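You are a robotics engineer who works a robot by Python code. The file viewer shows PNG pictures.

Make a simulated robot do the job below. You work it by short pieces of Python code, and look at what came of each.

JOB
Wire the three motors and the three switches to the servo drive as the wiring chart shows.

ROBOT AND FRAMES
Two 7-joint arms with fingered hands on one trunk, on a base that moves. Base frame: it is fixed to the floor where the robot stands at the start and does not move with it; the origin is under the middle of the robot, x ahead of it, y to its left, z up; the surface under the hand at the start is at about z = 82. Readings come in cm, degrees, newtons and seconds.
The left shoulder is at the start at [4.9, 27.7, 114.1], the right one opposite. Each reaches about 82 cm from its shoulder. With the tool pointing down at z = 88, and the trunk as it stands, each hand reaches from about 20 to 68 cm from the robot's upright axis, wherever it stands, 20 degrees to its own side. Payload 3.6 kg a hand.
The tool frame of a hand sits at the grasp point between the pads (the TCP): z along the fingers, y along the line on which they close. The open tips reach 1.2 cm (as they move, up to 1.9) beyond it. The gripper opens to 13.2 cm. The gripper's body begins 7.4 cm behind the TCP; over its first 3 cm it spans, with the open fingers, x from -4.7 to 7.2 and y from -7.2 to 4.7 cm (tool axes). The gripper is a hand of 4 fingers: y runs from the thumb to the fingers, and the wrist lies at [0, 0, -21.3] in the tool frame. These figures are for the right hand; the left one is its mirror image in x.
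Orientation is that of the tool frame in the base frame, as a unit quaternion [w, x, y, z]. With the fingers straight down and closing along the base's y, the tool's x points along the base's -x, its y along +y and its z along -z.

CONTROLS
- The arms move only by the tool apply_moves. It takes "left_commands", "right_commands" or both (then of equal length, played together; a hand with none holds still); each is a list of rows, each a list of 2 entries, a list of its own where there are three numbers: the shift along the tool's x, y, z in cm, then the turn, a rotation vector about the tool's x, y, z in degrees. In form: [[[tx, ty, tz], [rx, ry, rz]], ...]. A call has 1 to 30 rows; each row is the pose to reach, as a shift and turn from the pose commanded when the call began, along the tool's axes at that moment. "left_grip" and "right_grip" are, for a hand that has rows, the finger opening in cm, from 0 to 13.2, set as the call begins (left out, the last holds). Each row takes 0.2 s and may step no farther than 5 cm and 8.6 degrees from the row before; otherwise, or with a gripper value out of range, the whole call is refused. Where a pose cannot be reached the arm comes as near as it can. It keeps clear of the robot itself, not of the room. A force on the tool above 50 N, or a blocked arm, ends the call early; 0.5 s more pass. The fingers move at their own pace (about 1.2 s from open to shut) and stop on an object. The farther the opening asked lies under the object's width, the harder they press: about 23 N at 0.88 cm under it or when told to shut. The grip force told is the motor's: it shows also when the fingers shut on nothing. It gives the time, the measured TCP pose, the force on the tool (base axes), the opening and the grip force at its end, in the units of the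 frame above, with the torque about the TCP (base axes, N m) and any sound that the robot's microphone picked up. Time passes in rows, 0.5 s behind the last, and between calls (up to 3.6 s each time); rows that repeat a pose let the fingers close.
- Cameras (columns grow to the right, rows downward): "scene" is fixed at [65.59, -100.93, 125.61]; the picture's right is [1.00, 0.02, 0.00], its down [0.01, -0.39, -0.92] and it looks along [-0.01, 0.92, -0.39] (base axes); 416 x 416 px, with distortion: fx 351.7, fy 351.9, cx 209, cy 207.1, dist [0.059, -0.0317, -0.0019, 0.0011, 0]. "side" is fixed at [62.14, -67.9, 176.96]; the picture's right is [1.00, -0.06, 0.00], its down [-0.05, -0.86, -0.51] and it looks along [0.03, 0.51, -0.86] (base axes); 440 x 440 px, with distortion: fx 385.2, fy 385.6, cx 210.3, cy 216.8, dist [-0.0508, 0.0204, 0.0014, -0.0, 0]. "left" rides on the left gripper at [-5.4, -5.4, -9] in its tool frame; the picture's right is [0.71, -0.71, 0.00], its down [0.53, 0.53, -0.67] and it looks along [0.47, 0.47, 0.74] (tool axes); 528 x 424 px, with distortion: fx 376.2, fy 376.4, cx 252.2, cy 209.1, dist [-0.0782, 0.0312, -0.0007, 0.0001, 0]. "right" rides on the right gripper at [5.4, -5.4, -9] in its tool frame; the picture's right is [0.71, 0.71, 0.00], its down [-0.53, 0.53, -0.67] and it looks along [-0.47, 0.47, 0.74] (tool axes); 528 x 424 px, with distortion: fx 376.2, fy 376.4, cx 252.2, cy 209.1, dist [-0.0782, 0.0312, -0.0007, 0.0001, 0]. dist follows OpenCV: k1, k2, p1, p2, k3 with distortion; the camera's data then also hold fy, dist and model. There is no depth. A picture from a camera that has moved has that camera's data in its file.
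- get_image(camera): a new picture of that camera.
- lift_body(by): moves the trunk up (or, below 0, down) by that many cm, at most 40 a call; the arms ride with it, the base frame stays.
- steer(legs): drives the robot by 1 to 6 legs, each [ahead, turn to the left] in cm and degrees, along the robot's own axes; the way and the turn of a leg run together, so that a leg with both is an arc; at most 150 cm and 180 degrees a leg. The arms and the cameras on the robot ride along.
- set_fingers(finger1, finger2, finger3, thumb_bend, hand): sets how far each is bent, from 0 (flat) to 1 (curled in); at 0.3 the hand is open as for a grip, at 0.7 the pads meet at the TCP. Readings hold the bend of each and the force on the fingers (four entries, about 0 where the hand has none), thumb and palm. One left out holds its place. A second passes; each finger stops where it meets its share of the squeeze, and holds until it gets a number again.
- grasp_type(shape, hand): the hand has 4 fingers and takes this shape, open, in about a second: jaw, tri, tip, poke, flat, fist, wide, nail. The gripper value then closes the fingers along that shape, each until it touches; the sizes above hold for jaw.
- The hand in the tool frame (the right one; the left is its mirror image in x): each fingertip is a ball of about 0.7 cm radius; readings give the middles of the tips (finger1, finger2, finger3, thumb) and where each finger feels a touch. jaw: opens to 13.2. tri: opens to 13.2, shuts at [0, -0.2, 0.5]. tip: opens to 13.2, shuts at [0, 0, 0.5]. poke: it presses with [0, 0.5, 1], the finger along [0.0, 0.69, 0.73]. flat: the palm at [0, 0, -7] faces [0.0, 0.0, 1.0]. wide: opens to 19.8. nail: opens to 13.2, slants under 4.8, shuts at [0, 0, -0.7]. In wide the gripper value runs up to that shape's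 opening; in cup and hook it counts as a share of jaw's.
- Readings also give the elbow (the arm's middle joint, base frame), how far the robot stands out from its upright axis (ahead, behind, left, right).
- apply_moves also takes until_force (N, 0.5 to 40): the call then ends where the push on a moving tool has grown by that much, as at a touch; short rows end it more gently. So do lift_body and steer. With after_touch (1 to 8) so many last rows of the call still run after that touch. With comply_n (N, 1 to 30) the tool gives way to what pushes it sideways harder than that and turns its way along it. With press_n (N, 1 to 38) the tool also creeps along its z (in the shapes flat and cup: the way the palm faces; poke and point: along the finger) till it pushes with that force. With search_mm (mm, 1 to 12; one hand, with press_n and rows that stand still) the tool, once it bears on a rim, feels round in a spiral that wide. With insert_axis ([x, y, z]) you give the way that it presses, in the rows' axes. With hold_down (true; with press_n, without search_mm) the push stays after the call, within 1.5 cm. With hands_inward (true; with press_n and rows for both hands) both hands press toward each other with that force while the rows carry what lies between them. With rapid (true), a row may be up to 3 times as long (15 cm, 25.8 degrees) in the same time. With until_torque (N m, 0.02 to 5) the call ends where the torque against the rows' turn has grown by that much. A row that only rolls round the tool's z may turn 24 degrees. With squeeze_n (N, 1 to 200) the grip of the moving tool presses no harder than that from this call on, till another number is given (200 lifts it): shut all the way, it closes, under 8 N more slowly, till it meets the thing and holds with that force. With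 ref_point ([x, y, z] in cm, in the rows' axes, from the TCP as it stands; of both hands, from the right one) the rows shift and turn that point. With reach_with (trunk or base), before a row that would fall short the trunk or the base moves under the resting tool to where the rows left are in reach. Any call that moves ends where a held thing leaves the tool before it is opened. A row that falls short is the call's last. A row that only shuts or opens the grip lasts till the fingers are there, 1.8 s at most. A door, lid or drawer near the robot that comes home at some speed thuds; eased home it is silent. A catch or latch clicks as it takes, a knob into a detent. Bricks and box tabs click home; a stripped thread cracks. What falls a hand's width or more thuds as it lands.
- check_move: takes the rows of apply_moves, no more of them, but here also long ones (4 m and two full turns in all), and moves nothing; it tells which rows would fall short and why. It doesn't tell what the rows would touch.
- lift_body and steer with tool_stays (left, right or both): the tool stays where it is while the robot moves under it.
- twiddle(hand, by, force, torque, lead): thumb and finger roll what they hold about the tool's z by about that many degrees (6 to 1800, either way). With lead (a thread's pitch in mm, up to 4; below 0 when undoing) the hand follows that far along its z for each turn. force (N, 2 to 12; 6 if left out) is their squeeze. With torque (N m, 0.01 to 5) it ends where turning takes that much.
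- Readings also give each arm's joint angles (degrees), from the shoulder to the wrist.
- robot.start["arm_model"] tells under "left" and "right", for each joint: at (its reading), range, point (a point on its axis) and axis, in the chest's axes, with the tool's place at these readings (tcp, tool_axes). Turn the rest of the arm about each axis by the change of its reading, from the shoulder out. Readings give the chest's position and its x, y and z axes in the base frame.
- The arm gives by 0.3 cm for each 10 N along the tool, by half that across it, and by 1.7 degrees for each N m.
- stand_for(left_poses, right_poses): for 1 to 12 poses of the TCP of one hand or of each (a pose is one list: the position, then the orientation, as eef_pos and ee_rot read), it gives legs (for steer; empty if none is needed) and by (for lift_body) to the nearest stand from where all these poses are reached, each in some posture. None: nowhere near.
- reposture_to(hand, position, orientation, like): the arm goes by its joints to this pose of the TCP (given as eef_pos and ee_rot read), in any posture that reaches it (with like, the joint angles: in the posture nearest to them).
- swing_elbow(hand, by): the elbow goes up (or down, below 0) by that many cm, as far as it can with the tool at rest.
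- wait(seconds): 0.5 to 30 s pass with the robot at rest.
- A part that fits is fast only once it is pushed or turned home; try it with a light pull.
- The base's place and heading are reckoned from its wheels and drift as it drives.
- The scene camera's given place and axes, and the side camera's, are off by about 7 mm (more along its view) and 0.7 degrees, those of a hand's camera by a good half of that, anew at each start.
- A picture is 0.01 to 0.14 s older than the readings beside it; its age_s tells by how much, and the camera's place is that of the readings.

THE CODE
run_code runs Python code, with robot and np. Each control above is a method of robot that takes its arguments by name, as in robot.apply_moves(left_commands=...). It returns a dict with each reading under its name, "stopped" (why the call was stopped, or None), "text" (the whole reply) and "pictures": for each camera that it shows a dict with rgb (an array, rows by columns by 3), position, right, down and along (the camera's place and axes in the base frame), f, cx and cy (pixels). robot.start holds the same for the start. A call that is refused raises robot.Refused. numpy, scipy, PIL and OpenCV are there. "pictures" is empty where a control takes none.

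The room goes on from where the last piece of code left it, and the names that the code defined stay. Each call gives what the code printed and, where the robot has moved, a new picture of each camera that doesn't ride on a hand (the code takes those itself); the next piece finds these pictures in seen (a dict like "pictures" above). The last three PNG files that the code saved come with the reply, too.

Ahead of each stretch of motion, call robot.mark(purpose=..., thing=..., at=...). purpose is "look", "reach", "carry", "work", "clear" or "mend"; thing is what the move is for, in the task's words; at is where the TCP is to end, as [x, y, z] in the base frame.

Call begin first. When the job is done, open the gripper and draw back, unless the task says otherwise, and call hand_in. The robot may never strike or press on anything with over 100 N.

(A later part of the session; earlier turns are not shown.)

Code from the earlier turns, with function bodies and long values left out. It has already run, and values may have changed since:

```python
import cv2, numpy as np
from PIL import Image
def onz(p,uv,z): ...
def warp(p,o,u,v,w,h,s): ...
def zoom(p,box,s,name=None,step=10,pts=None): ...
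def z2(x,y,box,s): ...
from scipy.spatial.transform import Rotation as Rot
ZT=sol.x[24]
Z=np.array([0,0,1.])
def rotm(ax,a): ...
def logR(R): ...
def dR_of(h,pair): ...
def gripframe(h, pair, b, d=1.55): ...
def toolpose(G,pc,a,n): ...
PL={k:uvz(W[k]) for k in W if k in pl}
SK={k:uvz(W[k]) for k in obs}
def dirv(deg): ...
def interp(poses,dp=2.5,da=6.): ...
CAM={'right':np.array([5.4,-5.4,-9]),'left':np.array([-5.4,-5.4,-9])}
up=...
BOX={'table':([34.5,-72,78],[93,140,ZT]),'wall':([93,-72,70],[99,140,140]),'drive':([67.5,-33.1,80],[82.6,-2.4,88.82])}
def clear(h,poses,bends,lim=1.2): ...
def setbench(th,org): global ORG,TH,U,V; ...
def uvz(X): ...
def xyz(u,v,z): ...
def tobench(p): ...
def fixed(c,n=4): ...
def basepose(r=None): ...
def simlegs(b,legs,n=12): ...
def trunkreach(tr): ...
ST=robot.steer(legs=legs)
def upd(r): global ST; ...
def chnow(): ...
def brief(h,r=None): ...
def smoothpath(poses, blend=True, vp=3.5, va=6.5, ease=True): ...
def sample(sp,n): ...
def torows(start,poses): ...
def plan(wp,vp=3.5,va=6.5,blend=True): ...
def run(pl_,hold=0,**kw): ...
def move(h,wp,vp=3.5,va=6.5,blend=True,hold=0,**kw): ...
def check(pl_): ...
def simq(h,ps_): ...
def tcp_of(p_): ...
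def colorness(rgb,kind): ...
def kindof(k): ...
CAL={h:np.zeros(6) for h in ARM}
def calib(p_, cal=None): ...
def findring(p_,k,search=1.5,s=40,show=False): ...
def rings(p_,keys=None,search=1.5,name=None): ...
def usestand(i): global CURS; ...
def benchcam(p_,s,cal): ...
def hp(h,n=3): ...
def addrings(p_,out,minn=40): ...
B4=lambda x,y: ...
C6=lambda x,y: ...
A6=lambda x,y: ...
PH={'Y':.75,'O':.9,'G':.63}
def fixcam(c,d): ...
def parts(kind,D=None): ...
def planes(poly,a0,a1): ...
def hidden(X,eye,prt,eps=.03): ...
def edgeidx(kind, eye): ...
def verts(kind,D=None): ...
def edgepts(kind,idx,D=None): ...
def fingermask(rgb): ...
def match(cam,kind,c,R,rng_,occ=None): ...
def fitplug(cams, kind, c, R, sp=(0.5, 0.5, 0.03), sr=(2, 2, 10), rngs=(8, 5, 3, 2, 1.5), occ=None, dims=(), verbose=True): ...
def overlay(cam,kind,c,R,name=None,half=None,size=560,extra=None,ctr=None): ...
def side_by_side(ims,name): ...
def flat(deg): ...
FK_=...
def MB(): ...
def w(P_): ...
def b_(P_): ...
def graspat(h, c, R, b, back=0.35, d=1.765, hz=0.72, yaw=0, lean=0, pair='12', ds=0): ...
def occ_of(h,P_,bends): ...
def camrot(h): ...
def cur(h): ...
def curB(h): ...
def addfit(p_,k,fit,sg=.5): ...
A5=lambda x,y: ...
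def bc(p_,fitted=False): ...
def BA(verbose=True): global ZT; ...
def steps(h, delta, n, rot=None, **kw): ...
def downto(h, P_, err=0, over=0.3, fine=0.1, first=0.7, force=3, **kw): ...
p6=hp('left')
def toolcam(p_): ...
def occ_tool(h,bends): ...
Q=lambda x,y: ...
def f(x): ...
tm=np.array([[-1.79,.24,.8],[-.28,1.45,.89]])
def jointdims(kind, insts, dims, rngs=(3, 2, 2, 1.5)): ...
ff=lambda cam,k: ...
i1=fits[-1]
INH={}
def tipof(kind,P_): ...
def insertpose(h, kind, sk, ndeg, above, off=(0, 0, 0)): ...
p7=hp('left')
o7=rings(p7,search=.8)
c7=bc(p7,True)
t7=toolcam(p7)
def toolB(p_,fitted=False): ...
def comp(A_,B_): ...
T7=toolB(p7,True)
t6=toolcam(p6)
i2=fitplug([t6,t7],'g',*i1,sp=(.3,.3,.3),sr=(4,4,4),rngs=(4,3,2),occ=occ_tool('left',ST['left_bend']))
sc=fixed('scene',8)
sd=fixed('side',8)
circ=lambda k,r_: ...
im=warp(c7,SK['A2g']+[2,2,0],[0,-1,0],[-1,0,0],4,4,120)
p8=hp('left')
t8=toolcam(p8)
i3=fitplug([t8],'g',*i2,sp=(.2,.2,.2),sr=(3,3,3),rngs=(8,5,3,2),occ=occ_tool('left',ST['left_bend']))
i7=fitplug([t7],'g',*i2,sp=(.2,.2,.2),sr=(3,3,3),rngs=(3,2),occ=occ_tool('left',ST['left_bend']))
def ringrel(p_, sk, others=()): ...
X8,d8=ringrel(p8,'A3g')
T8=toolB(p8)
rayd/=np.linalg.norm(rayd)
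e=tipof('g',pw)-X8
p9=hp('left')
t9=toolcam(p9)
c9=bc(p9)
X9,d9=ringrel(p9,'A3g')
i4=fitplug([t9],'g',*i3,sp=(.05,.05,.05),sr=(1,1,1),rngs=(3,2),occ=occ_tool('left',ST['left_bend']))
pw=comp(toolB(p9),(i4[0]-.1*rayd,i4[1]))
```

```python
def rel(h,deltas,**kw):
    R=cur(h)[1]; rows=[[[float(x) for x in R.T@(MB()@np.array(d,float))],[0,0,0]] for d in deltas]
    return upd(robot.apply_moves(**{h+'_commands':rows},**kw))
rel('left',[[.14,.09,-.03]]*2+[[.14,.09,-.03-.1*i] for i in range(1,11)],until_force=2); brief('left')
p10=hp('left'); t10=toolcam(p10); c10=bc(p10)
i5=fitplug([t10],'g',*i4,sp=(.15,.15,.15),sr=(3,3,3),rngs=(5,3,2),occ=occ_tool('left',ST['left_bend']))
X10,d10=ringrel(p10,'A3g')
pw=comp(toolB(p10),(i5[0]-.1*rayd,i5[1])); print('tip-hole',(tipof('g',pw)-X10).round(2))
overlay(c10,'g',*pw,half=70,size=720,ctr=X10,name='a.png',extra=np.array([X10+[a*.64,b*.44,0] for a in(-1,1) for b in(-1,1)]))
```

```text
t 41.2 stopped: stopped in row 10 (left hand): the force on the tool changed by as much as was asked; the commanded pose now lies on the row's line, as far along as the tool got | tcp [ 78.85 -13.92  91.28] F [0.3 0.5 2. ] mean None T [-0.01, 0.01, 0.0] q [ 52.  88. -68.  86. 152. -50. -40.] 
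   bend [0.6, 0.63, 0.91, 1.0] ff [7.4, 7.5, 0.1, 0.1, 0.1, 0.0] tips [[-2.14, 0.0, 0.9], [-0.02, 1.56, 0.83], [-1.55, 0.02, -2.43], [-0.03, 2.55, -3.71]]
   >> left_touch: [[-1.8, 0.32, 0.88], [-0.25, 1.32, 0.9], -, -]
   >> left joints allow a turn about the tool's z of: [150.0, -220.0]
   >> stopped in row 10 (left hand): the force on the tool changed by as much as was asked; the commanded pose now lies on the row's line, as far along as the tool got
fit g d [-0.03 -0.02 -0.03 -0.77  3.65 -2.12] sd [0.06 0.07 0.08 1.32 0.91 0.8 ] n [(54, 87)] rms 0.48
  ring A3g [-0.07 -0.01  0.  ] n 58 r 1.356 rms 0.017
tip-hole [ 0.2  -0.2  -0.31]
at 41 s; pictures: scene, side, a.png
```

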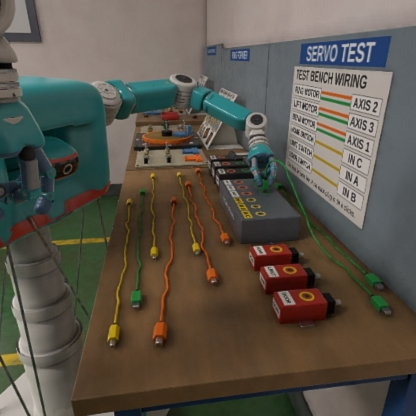

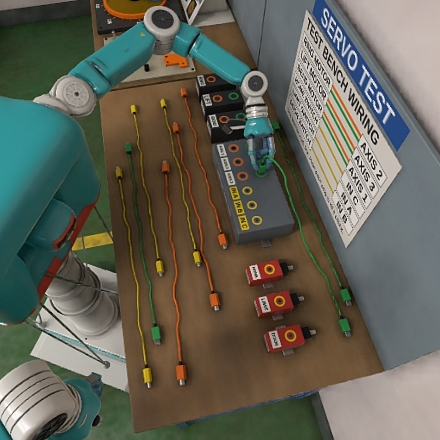

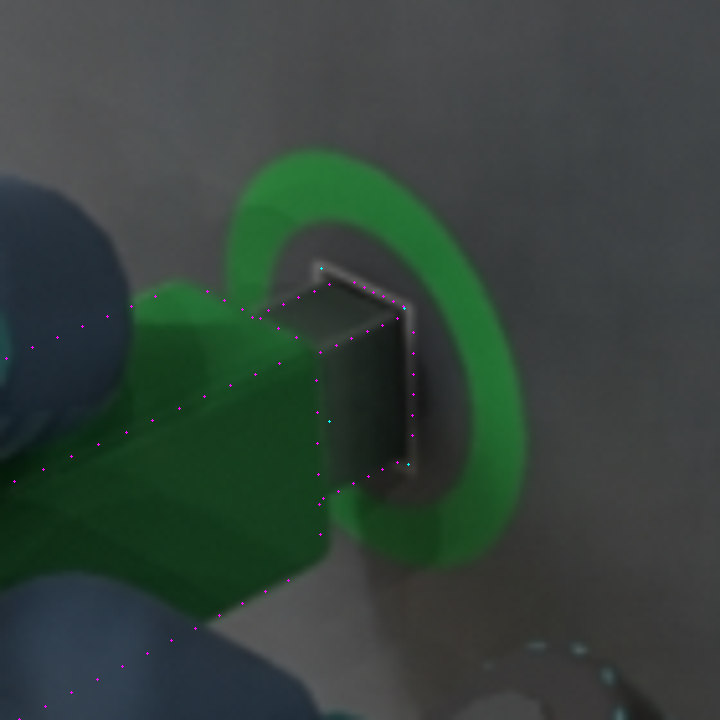

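```python
def enh(p_,box,s,g=2.0,step=0):
    im=np.clip((p_['rgb'].astype(np.float32)/255)**.7*255*g/1.4,0,255).astype(np.uint8); return zoom(im,box,s,step=step)
side_by_side([enh(p9,(170,95,320,225),5),enh(p10,(170,95,320,225),5)],'a.png')
```

```text
at 41 s; pictures: a.png
```

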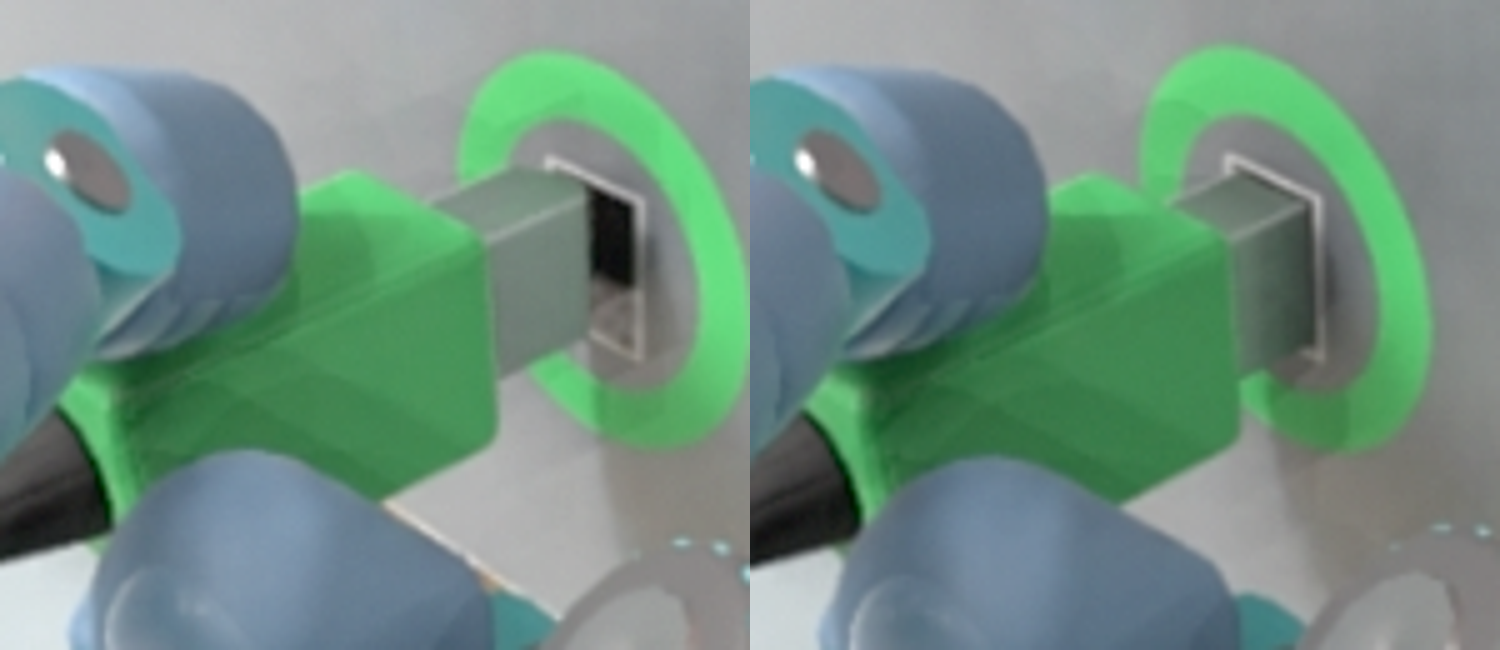

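```python
rel('left',[[0,0,-.12*i] for i in range(1,14)],until_force=9); brief('left')
p11=hp('left'); enh(p11,(140,75,340,245),4.5).save('a.png')
```

```text
t 44.1 stopped: None | tcp [ 78.84 -13.97  90.13] F [-0.3 -1.4  5.9] mean None T [-0.08, 0.0, 0.0] q [ 49.  87. -65.  85. 150. -50. -41.] 
   bend [0.6, 0.63, 0.91, 1.0] ff [5.8, 5.5, 0.0, 0.0, 0.0, 0.0] tips [[-1.98, -0.01, 0.88], [-0.02, 1.56, 0.83], [-1.55, 0.02, -2.43], [-0.03, 2.55, -3.71]]
   >> left_touch: [[-1.74, 0.19, 0.89], [-0.33, 1.4, 0.82], -, -]
   >> left joints allow a turn about the tool's z of: [150.0, -220.0]
at 44 s; pictures: scene, side, a.png
```

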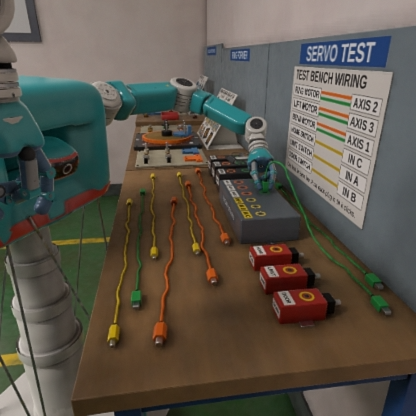

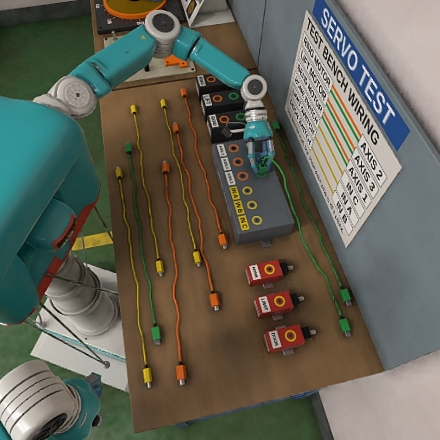

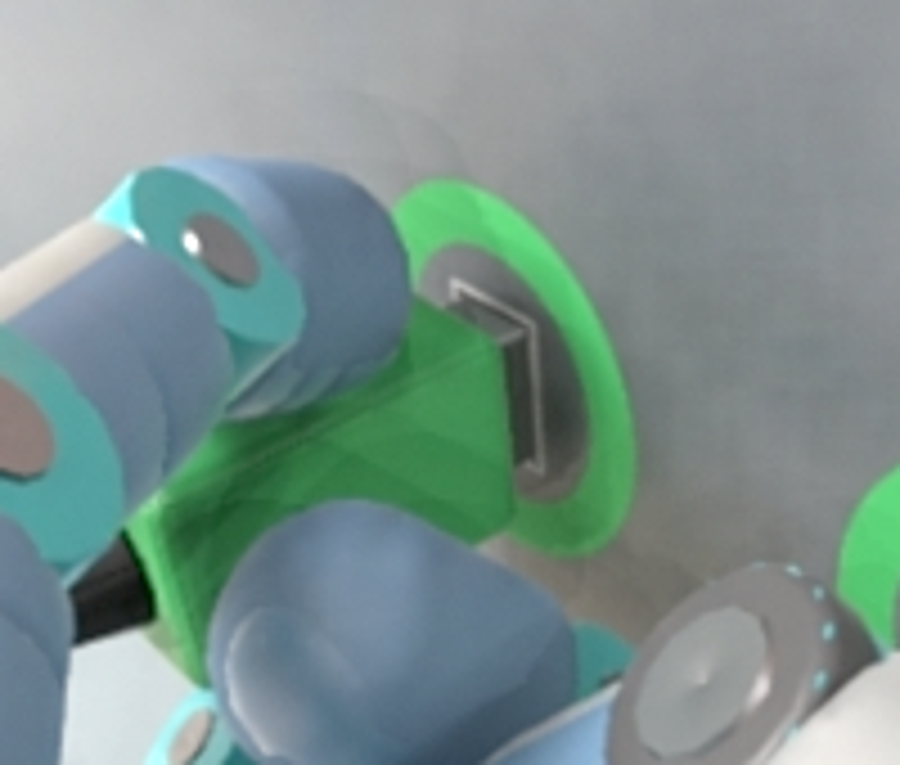

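```python
t11=toolcam(p11); X11=SK['A3g']; T11=toolB(p11)
i6=fitplug([t11],'g',i4[0]-.55*i4[1][:,0],i4[1],sp=(.3,.3,.3),sr=(4,4,4),rngs=(8,5,3,2),occ=occ_tool('left',ST['left_bend']))
pw=comp(T11,i6); print('tip-socket',(tipof('g',pw)-X11).round(2),pw[1][:,0].round(3))
def pinchpt(h,d,z,pair='12'): return d*dR_of(h,pair)+np.array([0,0,z])
print('pinch now',(T11[0]+T11[1]@pinchpt('left',1.49,.85)-X11).round(2))
want=X11+[0,0,3.5+.95]; dl=want-(T11[0]+T11[1]@pinchpt('left',.95,.7)); print(dl)
overlay(t11,'g',*i6,name='a.png',size=500)
```

```text
fit g d [-0.18  0.05  0.08  0.4  -3.98  1.89] sd [0.04 0.06 0.08 2.03 1.04 1.08] n [(48, 89)] rms 0.57
tip-socket [ 0.08  0.06 -0.86] [-0.039  0.121 -0.992]
pinch now [ 0.16 -0.13  1.76]
[-0.20403824 -0.32835505  3.01781945]
at 44 s; pictures: a.png
```

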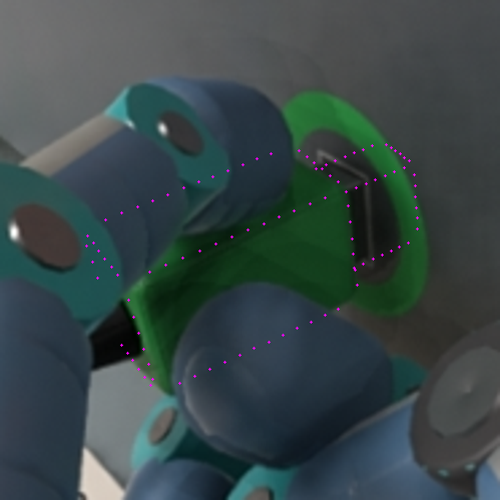

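```python
upd(robot.set_fingers(hand='left',finger1=0.585,finger2=0.585)); brief('left')
steps('left',[-.15,-.5,2.8],4); brief('left')
p12=hp('left'); c12=bc(p12)
up_=np.c_[-Z,np.cross([0,1,0],-Z),[0,1.,0]]
f12=fitplug([c12],'g',SK['A3g']+[0,0,1.83],up_,sp=(.3,.15,.15),sr=(2,4,3),rngs=(8,5,3,2),occ=occ_of('left',toolB(p12),ST['left_bend']))
print('tip',(tipof('g',f12)-SK['A3g']).round(2),'rear',(f12[0]-1.5*f12[1][:,0]-SK['A3g']).round(2)); T12=toolB(p12); print('closed pinch',(T12[0]+T12[1]@pinchpt('left',.95,.7)-SK['A3g']).round(2))
overlay(c12,'g',*f12,name='a.png',size=800,half=120)
```

```text
t 45.3 stopped: None | tcp [ 78.74 -13.92  89.79] F [ 0.7 -0.  -0.2] mean [-0.1 -0.2  1.3] T [-0.05, 0.02, 0.01] q [ 49.  87. -65.  85. 150. -50. -41.] 
   bend [0.58, 0.58, 0.91, 1.0] ff [0.0, 0.0, 0.1, 0.0, 0.0, 0.0] tips [[-2.6, 0.02, 0.68], [0.04, 2.55, 0.61], [-1.55, 0.02, -2.43], [-0.02, 2.43, -3.78]]
t 46.5 stopped: None | tcp [ 78.69 -14.46  92.63] F [-1.1  0.4  0.6] mean None T [0.0, 0.0, 0.0] q [ 51.  88. -64.  87. 149. -50. -37.] 
   bend [0.58, 0.58, 0.91, 1.0] ff [0.1, 0.0, 0.0, 0.0, 0.0, 0.0] tips [[-2.64, -0.04, 0.48], [0.04, 2.55, 0.61], [-1.55, 0.02, -2.43], [-0.02, 2.43, -3.78]]
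   >> left joints allow a turn about the tool's z of: [150.0, -220.0]
fit g d [-0.2   0.01 -0.05  3.16 -1.18  2.44] sd [0.05 0.05 0.06 0.77 0.9  0.85] n [(64, 96)] rms 0.45
tip [-0.12  0.01 -0.65] rear [ 0.06 -0.08  3.53]
closed pinch [-0.02 -0.25  4.07]
at 46 s; pictures: scene, side, a.png
```

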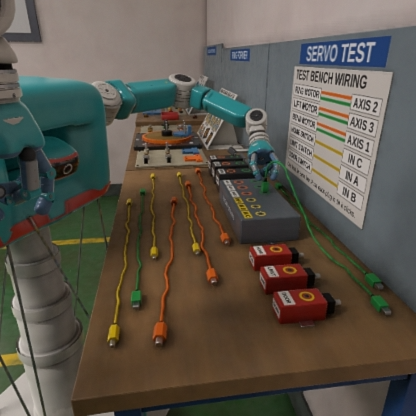

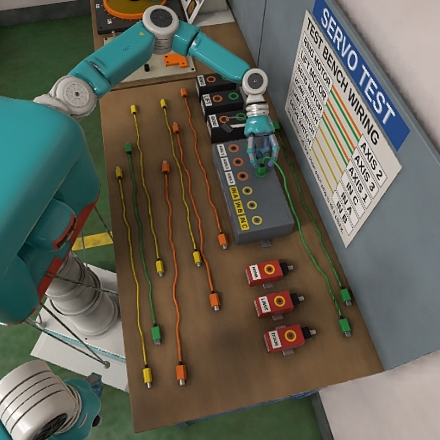

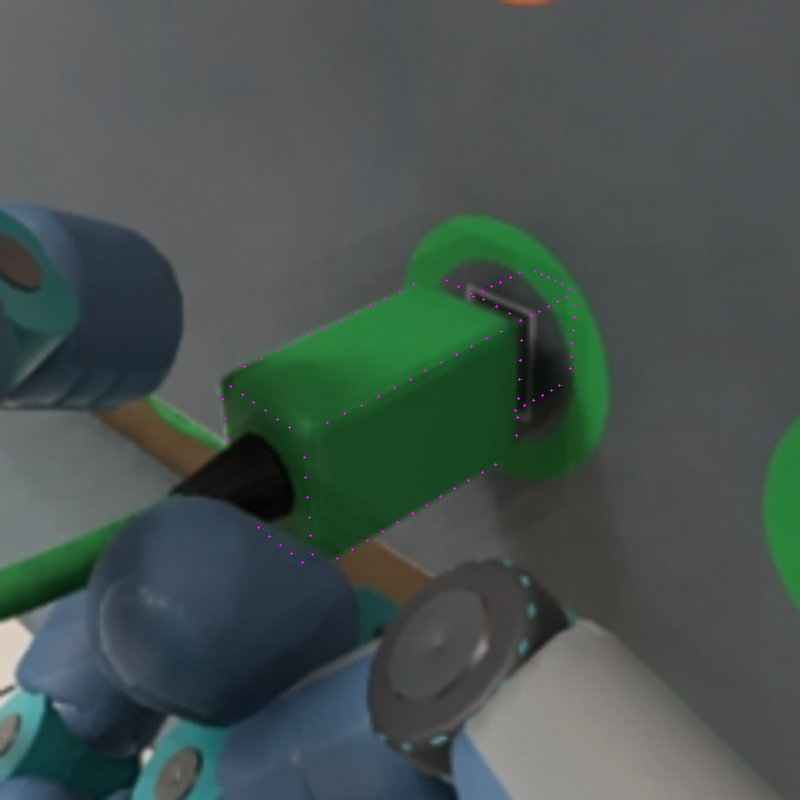

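```python
steps('left',[0.05,.15,.25],2)
upd(robot.set_fingers(hand='left',finger1=0.74,finger2=0.74)); brief('left')
p13=hp('left')
rel('left',[[0,0,-.12*i] for i in range(1,15)],until_force=13); brief('left')
p14=hp('left'); side_by_side([enh(p13,(120,75,370,285),3),enh(p14,(120,75,370,285),3)],'a.png')
```

```text
t 48.6 stopped: None | tcp [ 78.71 -14.32  92.82] F [ 0.5 -0.7  1.7] mean [-0.2 -0.5  0.5] T [0.05, 0.0, 0.02] q [ 51.  89. -64.  88. 149. -51. -37.] 
   bend [0.67, 0.67, 0.91, 1.0] ff [4.8, 4.5, 0.0, 0.0, 0.0, 0.1] tips [[-1.28, 0.01, 0.46], [-0.04, 1.21, 0.49], [-1.55, 0.02, -2.43], [-0.02, 2.53, -3.8]]
   >> left_touch: [[-0.78, 0.25, 0.6], [-0.32, 0.88, 0.6], -, -]
t 51.7 stopped: stopped in row 13 (left hand): the force on the tool changed by as much as was asked; the commanded pose now lies on the row's line, as far along as the tool got | tcp [ 78.68 -14.3   92.22] F [-1.3 -0.3  4.8] mean None T [-0.09, 0.01, -0.01] q [ 50.  88. -64.  87. 149. -51. -37.] 
   bend [0.66, 0.67, 0.9, 1.0] ff [6.4, 4.3, 0.0, 0.0, 0.0, 0.0] tips [[-1.19, 0.02, 0.68], [0.01, 1.18, 0.57], [-1.55, 0.02, -2.43], [-0.02, 2.53, -3.8]]
   >> left_touch: [[-0.92, 0.08, 0.86], [-0.18, 0.97, 0.76], -, -]
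   >> left joints allow a turn about the tool's z of: [150.0, -220.0]
   >> heard: snap
   >> stopped in row 13 (left hand): the force on the tool changed by as much as was asked; the commanded pose now lies on the row's line, as far along as the tool got
at 52 s; pictures: scene, side, a.png
```

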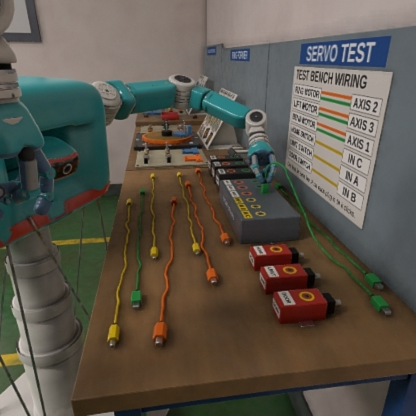

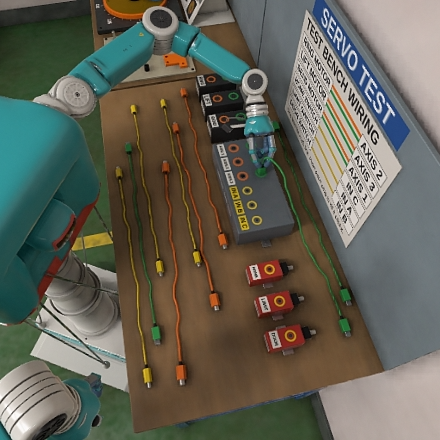

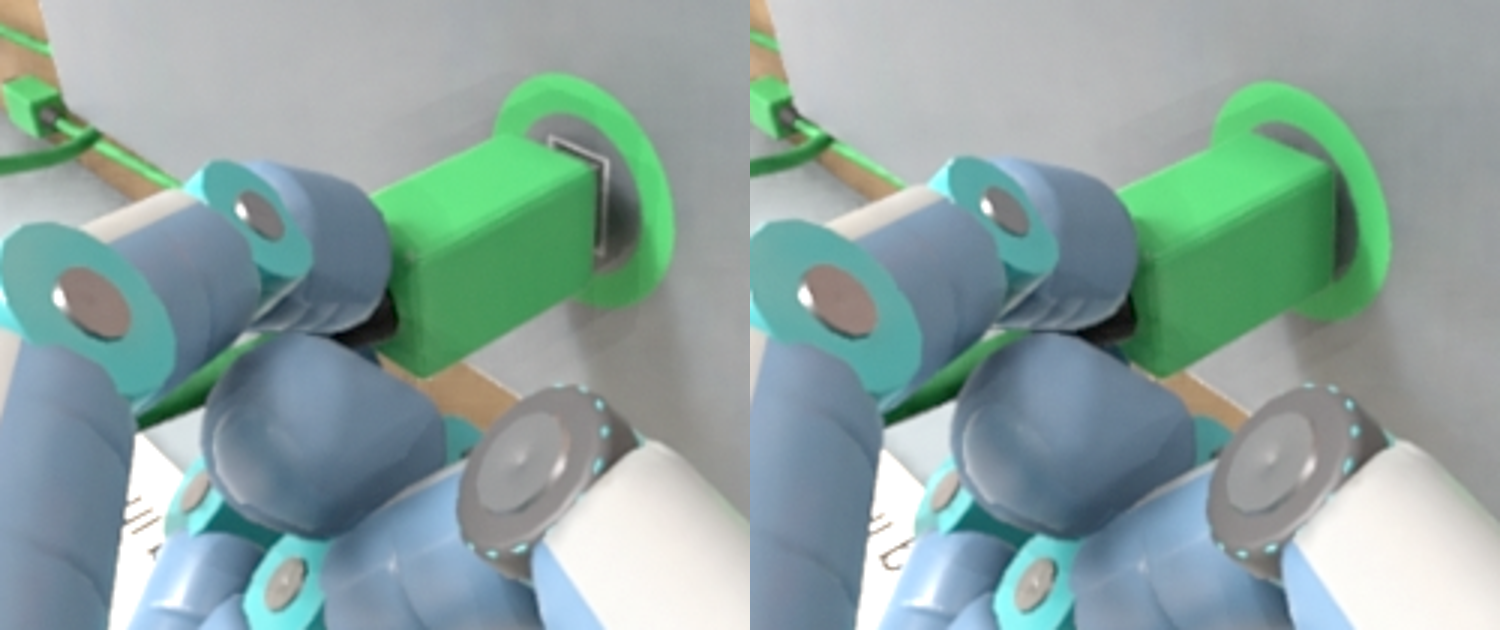

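```python
rel('left',[[0,0,.1*i] for i in range(1,7)],until_force=7); brief('left')
robot.mark(purpose='clear',thing='green plug in AXIS 3',at=list(map(float,xyz(79,-9,98))))
upd(robot.set_fingers(hand='left',finger1=0.58,finger2=0.58))
p15=hp('left'); enh(p15,(120,75,370,285),2.5).save('a.png')
FK_[1,4]=3.4; FK_[2,4]=.92; FK_[0,4]=7.45
def addplug(sk): c=SK[sk]; BOX['plug'+sk]=([c[0]-.95,c[1]-.85,c[2]],[c[0]+.95,c[1]+.85,c[2]+3.0]); BOX['cord'+sk]=([c[0]-.3,c[1]-.3,c[2]],[c[0]+.3,c[1]+.3,c[2]+8])
addplug('A3g')
BOX['table']=([34.5,-72,78],[93.1,140,ZT])
for k in ['RING','LIFT','BEND']:
    v=SK[k+'g'][1]; BOX[k]=([68.3,v-3.3,80],[81.4,v+3.3,88.85]); BOX[k+'fl']=([81.3,v-3.6,80],[82.7,v+3.6,89.2]); BOX[k+'sh']=([82,v-.6,84.9],[85.2,v+.6,86.1])
def tipat(h,tip,pos,b,adeg,lean=0,pair='12'):
    # tool pose (bench) with the tool-frame point `tip` at pos
    a=np.array([np.cos(np.radians(adeg)),np.sin(np.radians(adeg)),0]); _,R=toolpose(gripframe(h,pair,b),[0,0,0],a,rotm(a,np.radians(lean))@Z)
    return np.array(pos)-R@np.array(tip),R
bends=[.58,.58,.9,1]; f2=[0,2.9,.6]
for b,yaw,lean in [(52,32,-3),(55,35,-4),(50,30,-2)]:
    d0=tipat('left',f2,[92.0,2.7,ZT+.85+.06*abs(lean)],b,90-yaw,lean); d1=tipat('left',f2,[88.9,2.9,ZT+.85+.06*abs(lean)],b,90-0,lean)
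    print(b,yaw,lean,'\n ',clear('left',[w(d0)],bends,.8),'\n ',clear('left',interp([w(d0),w(d1)],.3,3),bends,.8))
```

```text
t 53.1 stopped: None | tcp [ 78.74 -14.24  92.46] F [-1.8 -0.4 -0.4] mean None T [0.04, -0.03, 0.04] q [ 50.  88. -64.  87. 149. -51. -37.] 
   bend [0.67, 0.67, 0.91, 1.0] ff [5.5, 4.2, 0.0, 0.0, 0.0, 0.0] tips [[-1.09, -0.02, 0.53], [0.01, 1.18, 0.57], [-1.55, 0.02, -2.43], [-0.02, 2.53, -3.8]]
   >> left_touch: [[-0.83, 0.22, 0.69], [-0.3, 0.86, 0.68], -, -]
   >> left joints allow a turn about the tool's z of: [150.0, -220.0]
52 32 -3 
  {('f1tip', 'table'): 0.12, ('f3', 'wall'): 0.22, ('f2tip', 'table'): 0.33, ('f1', 'table'): 0.35, ('f2tip', 'wall'): 0.4, ('f2', 'wall'): 0.42, ('f2', 'table'): 0.6} 
  {('f1', 'drive'): -0.07, ('f1tip', 'table'): 0.12, ('palm', 'drive'): 0.28, ('f2tip', 'table'): 0.33, ('f1', 'table'): 0.35, ('f3', 'wall'): 0.46, ('f2', 'wall'): 0.59, ('f2', 'table'): 0.6, ('f2tip', 'wall'): 0.61}
55 35 -4 
  {('f3', 'wall'): 0.08, ('f1tip', 'table'): 0.11, ('f1', 'table'): 0.37, ('f2tip', 'table'): 0.39, ('f2tip', 'wall'): 0.4, ('f2', 'wall'): 0.47, ('f2', 'table'): 0.71} 
  {('f1', 'drive'): -0.05, ('f1tip', 'table'): 0.11, ('f3', 'wall'): 0.32, ('f1', 'table'): 0.37, ('palm', 'drive'): 0.37, ('f2tip', 'table'): 0.39, ('f2tip', 'wall'): 0.59, ('f2', 'wall'): 0.62, ('f2', 'table'): 0.71}
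50 30 -2 
  {('f1tip', 'table'): 0.13, ('f3', 'wall'): 0.26, ('f2tip', 'table'): 0.27, ('f1', 'table'): 0.34, ('f2', 'wall'): 0.39, ('f2tip', 'wall'): 0.4, ('f2', 'table'): 0.51, ('palm', 'wall'): 0.79} 
  {('f1', 'drive'): -0.02, ('f1tip', 'table'): 0.13, ('f2tip', 'table'): 0.27, ('palm', 'drive'): 0.28, ('f1', 'table'): 0.34, ('f3', 'wall'): 0.49, ('f2', 'table'): 0.51, ('f2', 'wall'): 0.54, ('f2tip', 'wall'): 0.61}
at 54 s; pictures: scene, side, a.png
```

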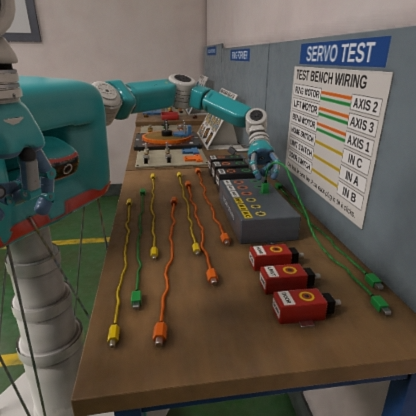

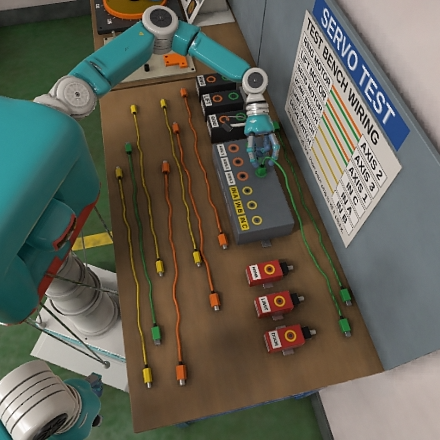

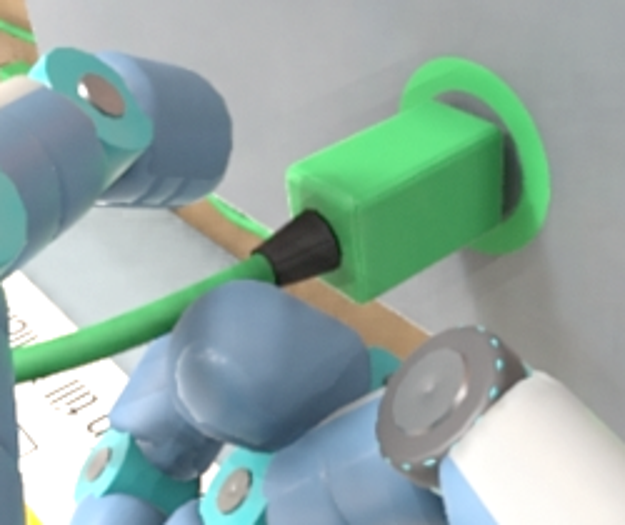

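```python
d0=tipat('left',f2,[91.95,2.9,ZT+1.0],48,60,-3); d1=tipat('left',f2,[89.15,3.3,ZT+1.0],48,88,-3)
print(clear('left',interp([w(d0),w(d1)],.3,3),bends,.6))
c_=curB('left')
wp=[w((c_[0]+[0,3,3],c_[1])),w((d0[0]+[-4.5,0,12.5],Rot.from_rotvec(logR(d0[1]@c_[1].T)*.8).as_matrix()@c_[1])),w((d0[0]+[-1.5,0,7.5],d0[1]))]
pl_=plan({'left':wp},vp=2,va=7); simq('left',pl_['left']); print(clear('left',pl_['left'],bends,1.5))
```

```text
{('f1tip', 'table'): 0.09, ('palm', 'drive'): 0.11, ('f1', 'drive'): 0.11, ('f1', 'table'): 0.27, ('f2tip', 'table'): 0.3, ('f2', 'table'): 0.52, ('f2', 'wall'): 0.59}
left rows 18 end q [ 68.  79. -76.  84.  56. -90. -18.] err 0.00 margin 18 elbow min z 114 end [ 61.  12. 115.]
{('f2tip', 'cordA3g'): 1.03, ('f1tip', 'cordA3g'): 1.06, ('f2', 'cordA3g'): 1.39, ('f1', 'cordA3g'): 1.4}
at 54 s; pictures: none, as the robot has not moved
```

```python
robot.mark(purpose='reach',thing='second green lead, by the wall',at=list(map(float,w(d0)[0])))
run(pl_); brief('left')
p16=hp('left'); c16=bc(p16)
f16=fitplug([c16],'g',PL['G3L'],flat(90),sr=(.3,.3,5),rngs=(8,5,3,2),occ=occ_of('left',toolB(p16),ST['left_bend'])); print(f16[0],toolB(p16)[0],d0[0]+[-1.5,0,7.5])
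wall=np.array([[93.1,v,ZT] for v in np.arange(-10,20,1.)])
side_by_side([overlay(c16,'g',*f16,size=636,half=90,extra=wall),zoom(p16,(0,0,528,424),1.5,step=0)],'a.png')
zoom(fixed('scene'),(230,100,416,340),3.2,'b.png',step=20)
```

```text
t 59.1 stopped: None | tcp [89.16  4.81 92.45] F [ 0.4 -0.3  0.5] mean None T [0.01, 0.03, 0.04] q [ 72.  79. -82.  84.  58. -88. -18.] 
   bend [0.57, 0.57, 0.91, 1.0] ff [0.1, 0.1, 0.1, 0.0, 0.0, 0.0] tips [[-2.85, -0.04, 0.46], [-0.04, 2.83, 0.51], [-1.52, -0.01, -2.52], [-0.02, 2.45, -3.78]]
   >> left joints allow a turn about the tool's z of: [160.0, -270.0]
fit g d [ 0.01  0.    0.   -0.08 -0.04  0.32] sd [0.02 0.03 0.03 0.29 0.3  0.67] n [(60, 68)] rms 0.39
[90.67640488  5.99970212 82.79439277] [89.11299946  4.70534922 92.39173053] [89.15536443  4.94351902 92.30022096]
at 59 s; pictures: scene, side, a.png, b.png
```

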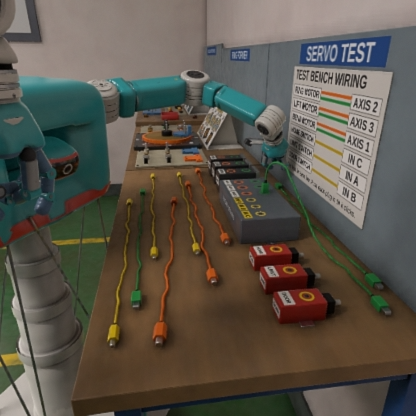

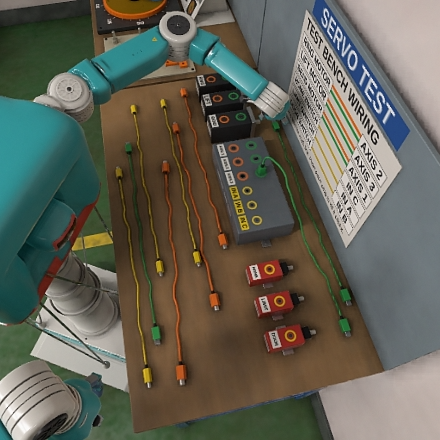

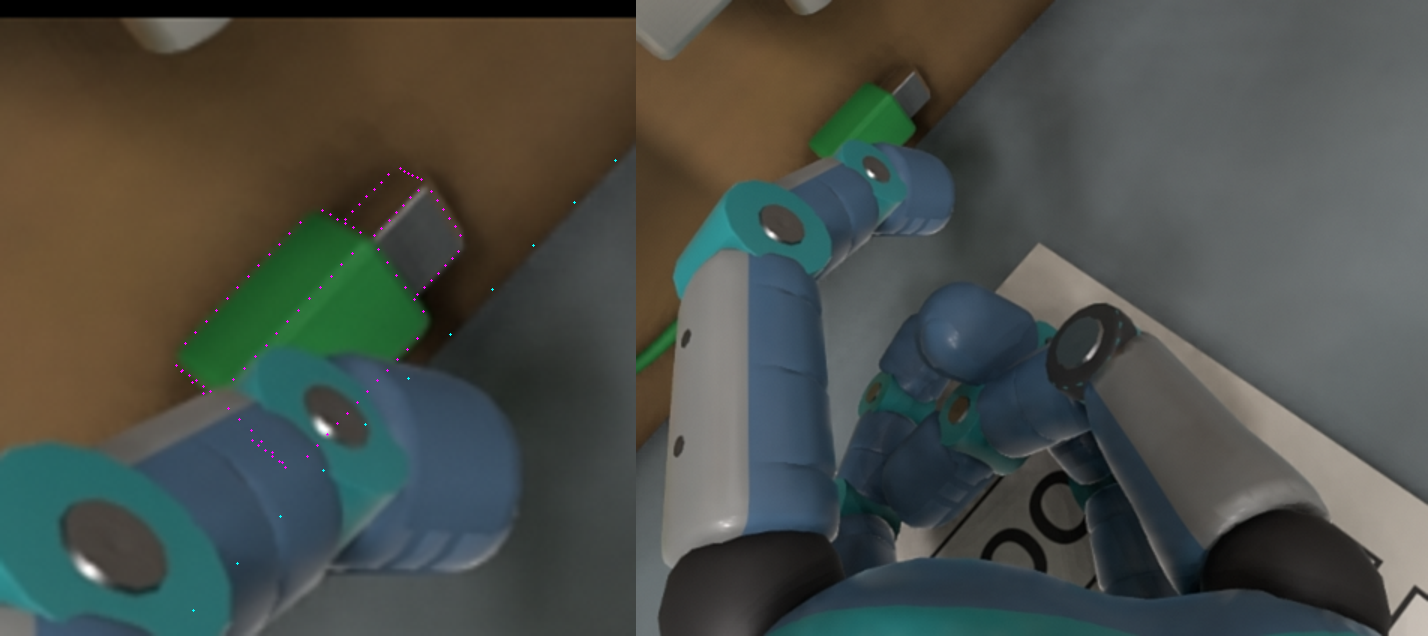

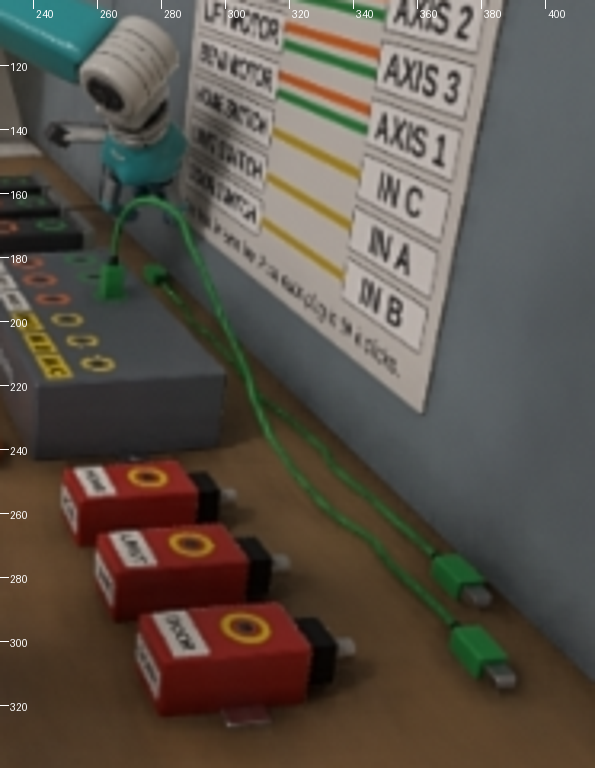

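```python
upd(robot.set_fingers(hand='left',finger1=0.592,finger2=0.592)); print(ST['left_fingertips'])
f2=np.array(ST['left_fingertips'][1])+[0,.25,0]
d0=tipat('left',f2,[91.95,2.9,ZT+1.0],48,60,-3); d1=tipat('left',f2,[89.15,3.3,ZT+1.0],48,87,-3)
print(clear('left',interp([w(d0),w(d1)],.3,3),[.59,.59,.9,1],.5))
move('left',[w(up(d0,3.5)),w(d0)],vp=.8,until_force=3); brief('left')
if not ST['stopped']:
    robot.mark(purpose='work',thing='second green lead: draw it off the wall',at=list(map(float,w(d1)[0])))
    move('left',[w(d1)],vp=.5,va=4,until_force=4); brief('left')
p17=hp('left'); zoom(p17,(0,0,528,424),1.6,'a.png',step=0)
```

```text
[[-2.47, -0.03, 0.55], [0.05, 2.5, 0.46], [-1.42, 0.05, -2.41], [-0.02, 2.45, -3.78]]
{('f1tip', 'table'): -0.02, ('palm', 'drive'): 0.05, ('f1', 'table'): 0.15, ('f1', 'drive'): 0.17, ('f2tip', 'table'): 0.18, ('f2', 'table'): 0.39}
t 63.8 stopped: None | tcp [90.68  5.07 84.6 ] F [-0.6  0.6  0.7] mean None T [-0.01, 0.03, -0.04] q [ 65.  72. -82.  74.  55. -80. -16.] 
   bend [0.59, 0.59, 0.91, 1.0] ff [0.0, 0.0, 0.0, 0.0, 0.0, 0.0] tips [[-2.47, -0.03, 0.55], [0.05, 2.5, 0.46], [-1.42, 0.05, -2.41], [0.0, 2.67, -3.79]]
   >> left joints allow a turn about the tool's z of: [160.0, -260.0]
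t 66.1 stopped: None | tcp [87.43  4.5  84.73] F [-0.3  0.2  0.1] mean None T [0.0, 0.05, -0.02] q [ 67.  64. -81.  62.  64. -96.  -1.] 
   bend [0.59, 0.59, 0.91, 1.0] ff [0.0, 0.1, 0.0, 0.0, 0.0, 0.0] tips [[-2.47, -0.03, 0.55], [0.05, 2.5, 0.46], [-1.54, -0.08, -2.46], [0.0, 2.67, -3.79]]
   >> left joints allow a turn about the tool's z of: [170.0, -180.0]
at 66 s; pictures: scene, side, a.png
```

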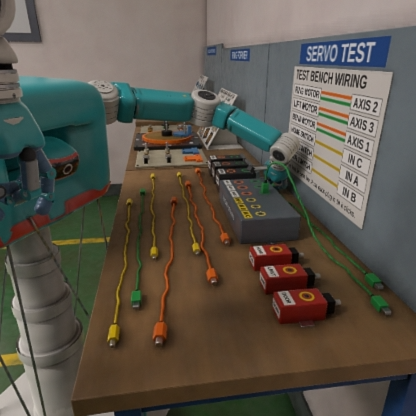

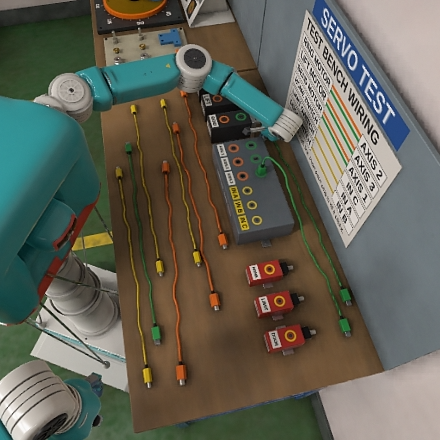

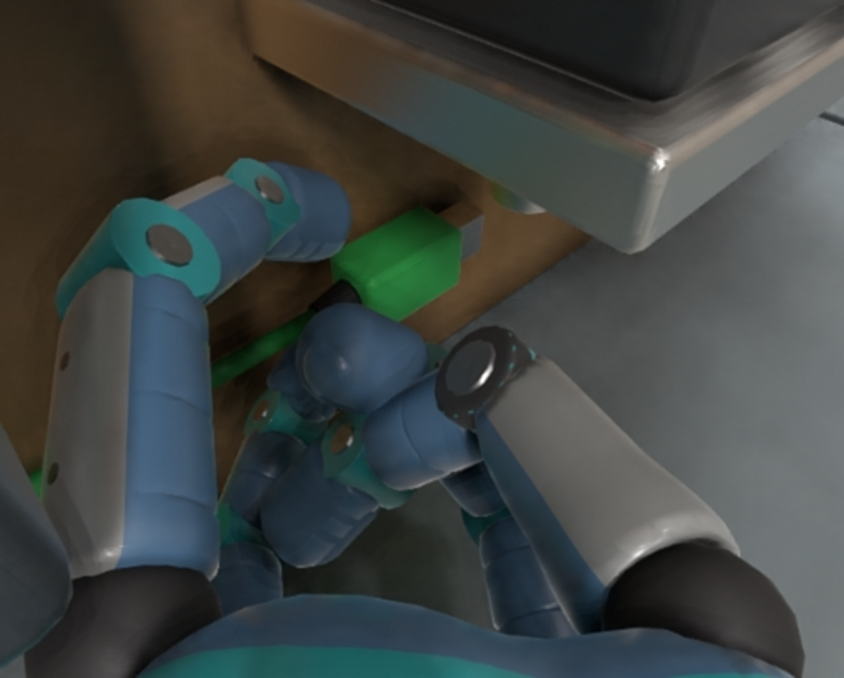

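```python
c17=bc(p17); T17=toolB(p17)
def guess(cam,uv_rear,uv_front,kind):
    X=onz(cam,[uv_rear,uv_front],ZT+PH[kind.upper()]); d=X[1]-X[0]; return X.mean(0),flat(np.degrees(np.arctan2(d[1],d[0])))
g=guess(c17,z2(352,290,(0,0),1.6),z2(443,236,(0,0),1.6),'g'); print(g[0],g[1][:,0])
f17=fitplug([c17],'g',*g,sp=(.5,.5,.08),sr=(.5,.5,10),rngs=(10,6,4,2),occ=occ_of('left',T17,ST['left_bend'])); print(f17[0],np.degrees(np.arctan2(f17[1][1,0],f17[1][0,0])))
overlay(c17,'g',*f17,name='a.png',size=560)
```

```text
[87.87186455  6.06521803 82.79202052] [-0.02387516  0.99971495  0.        ]
fit g d [-0.11 -0.22  0.01 -0.12  0.07 -0.39] sd [0.05 0.06 0.05 0.46 0.41 0.58] n [(79, 88)] rms 0.39
[88.09009787  5.95705726 82.80222586] 90.97318648005235
at 66 s; pictures: a.png
```

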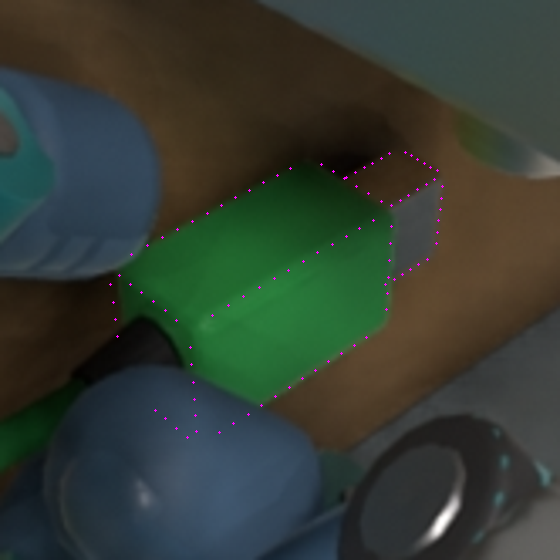

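```python
gp=graspat('left',f17[0],f17[1],48,back=.4,yaw=-3,lean=-1.5,hz=.76); print(clear('left',[w(gp)],[.59,.59,.9,1],.7))
robot.mark(purpose='reach',thing='plug of the second green lead',at=list(map(float,w(gp)[0])))
st_=cur('left'); ps_=interp([st_,w((gp[0]+[0,-2.0,.3],gp[1])),w(up(gp,.25))],.5,2)+interp([w(up(gp,.25)),w(up(gp,-.15))],.1,2)
upd(robot.apply_moves(left_commands=torows(st_,ps_),until_force=2.5)); brief('left')
p18=hp('left'); T18=toolB(p18)
f18=fitplug([bc(p18)],'g',*f17,sp=(.3,.3,.08),sr=(.5,.5,3),rngs=(8,5,3,2),occ=occ_of('left',T18,ST['left_bend']))
print('tips in plug frame',((T18[0]+np.array(ST['left_fingertips'])[:2]@T18[1].T-f18[0])@f18[1]).round(2))
overlay(bc(p18),'g',*f18,name='a.png',size=500)
```

```text
{('f1tip', 'table'): -0.1, ('f2tip', 'table'): 0.0, ('f1', 'table'): 0.08, ('f2', 'table'): 0.2}
t 68.8 stopped: None | tcp [88.33  6.49 84.22] F [-0.3 -0.1  0.4] mean None T [-0.01, -0.01, 0.02] q [ 66.  63. -81.  55.  64. -94.  -6.] 
   bend [0.59, 0.59, 0.91, 1.0] ff [0.5, 0.0, 0.0, 0.2, 0.1, 0.0] tips [[-2.43, 0.01, 0.48], [0.05, 2.5, 0.46], [-1.54, -0.08, -2.46], [-0.06, 2.63, -3.83]]
   >> left_touch: [[-3.02, 0.35, 0.97], -, -, -]
   >> left joints allow a turn about the tool's z of: [170.0, -180.0]
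fit g d [-0.02  0.01  0.01 -0.03  0.03  0.58] sd [0.05 0.06 0.06 0.46 0.44 0.65] n [(63, 72)] rms 0.38
tips in plug frame [[-0.39  1.67 -0.12]
 [-0.64 -1.84 -0.02]]
at 69 s; pictures: scene, side, a.png
```

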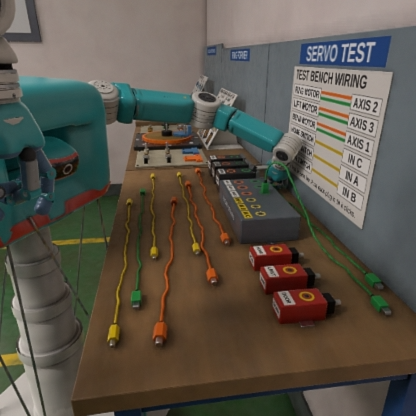

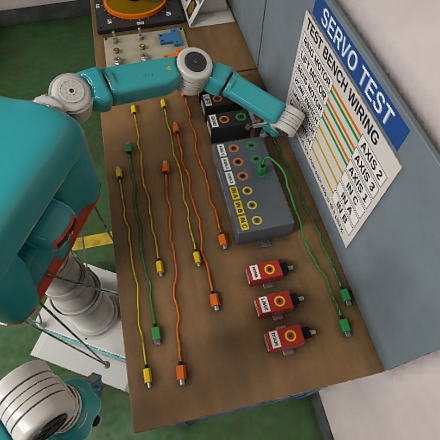

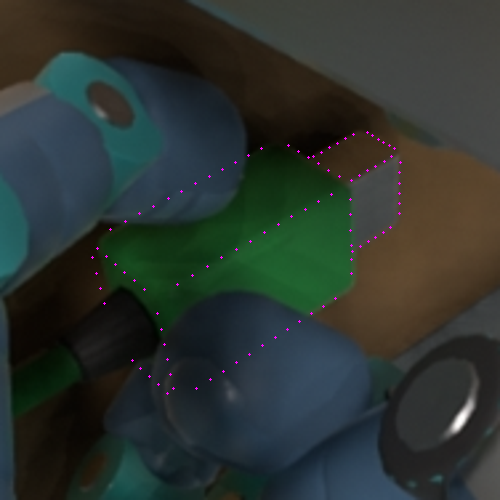

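```python
def inv(A_): return -A_[1].T@A_[0],A_[1].T
def touches(h):
    t=ST.get(h+'_touch'); return t
upd(robot.set_fingers(hand='left',finger1=0.88,finger2=0.88)); brief('left'); print(touches('left'))
p19=hp('left'); T19=toolB(p19); t19=toolcam(p19)
i0=comp(inv(T18),f18)
i19=fitplug([t19],'g',i0[0]+.2*i0[1][:,0],i0[1],sp=(.3,.12,.12),sr=(3,2,3),rngs=(10,6,4,2),occ=occ_tool('left',ST['left_bend']))
print('tips in plug frame',((np.array(ST['left_fingertips'])[:2]-i19[0])@i19[1]).round(2))
overlay(t19,'g',*i19,name='a.png',size=560)
```

```text
t 70.1 stopped: None | tcp [88.23  6.48 84.55] F [ 1.4 -0.6  3.5] mean [ 0.8 -0.3  2.7] T [-0.05, 0.01, 0.02] q [ 66.  63. -81.  56.  64. -94.  -6.] 
   bend [0.58, 0.69, 0.92, 1.0] ff [12.7, 8.5, 0.0, 0.0, 0.1, 0.0] tips [[-2.5, 0.01, 0.67], [0.04, 1.12, 0.16], [-1.54, -0.08, -2.46], [-0.06, 2.63, -3.83]]
   >> left_touch: [[-2.17, 0.22, 0.93], [-0.43, 0.82, 0.76], -, -]
[[-2.17, 0.22, 0.93], [-0.43, 0.82, 0.76], None, None]
fit g d [ 0.07  0.02 -0.03  1.38  0.13  3.16] sd [0.06 0.08 0.08 2.41 0.94 0.92] n [(27, 86)] rms 0.58
tips in plug frame [[-0.47  1.71 -0.3 ]
 [-0.38 -0.85  0.88]]
at 70 s; pictures: scene, side, a.png
```

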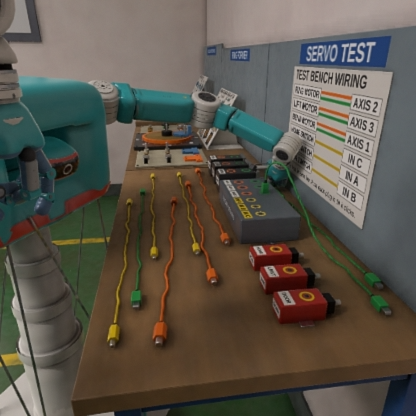

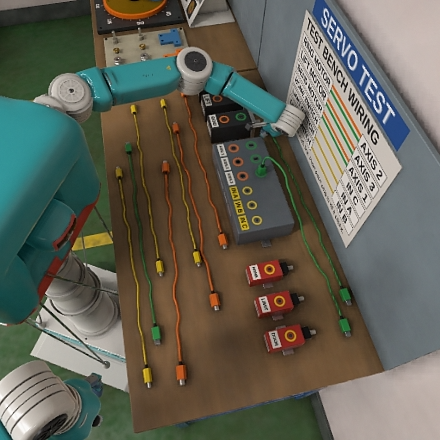

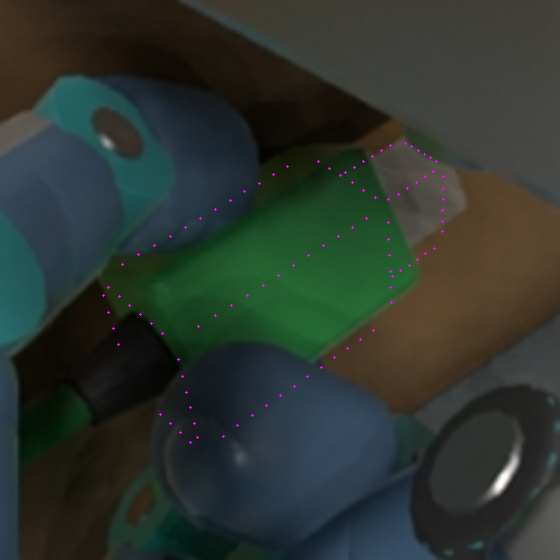

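```python
p20=hp('left'); t20=toolcam(p20)
enh(p20,(130,85,330,245),4).save('a.png')
```

```text
at 70 s; pictures: a.png
```

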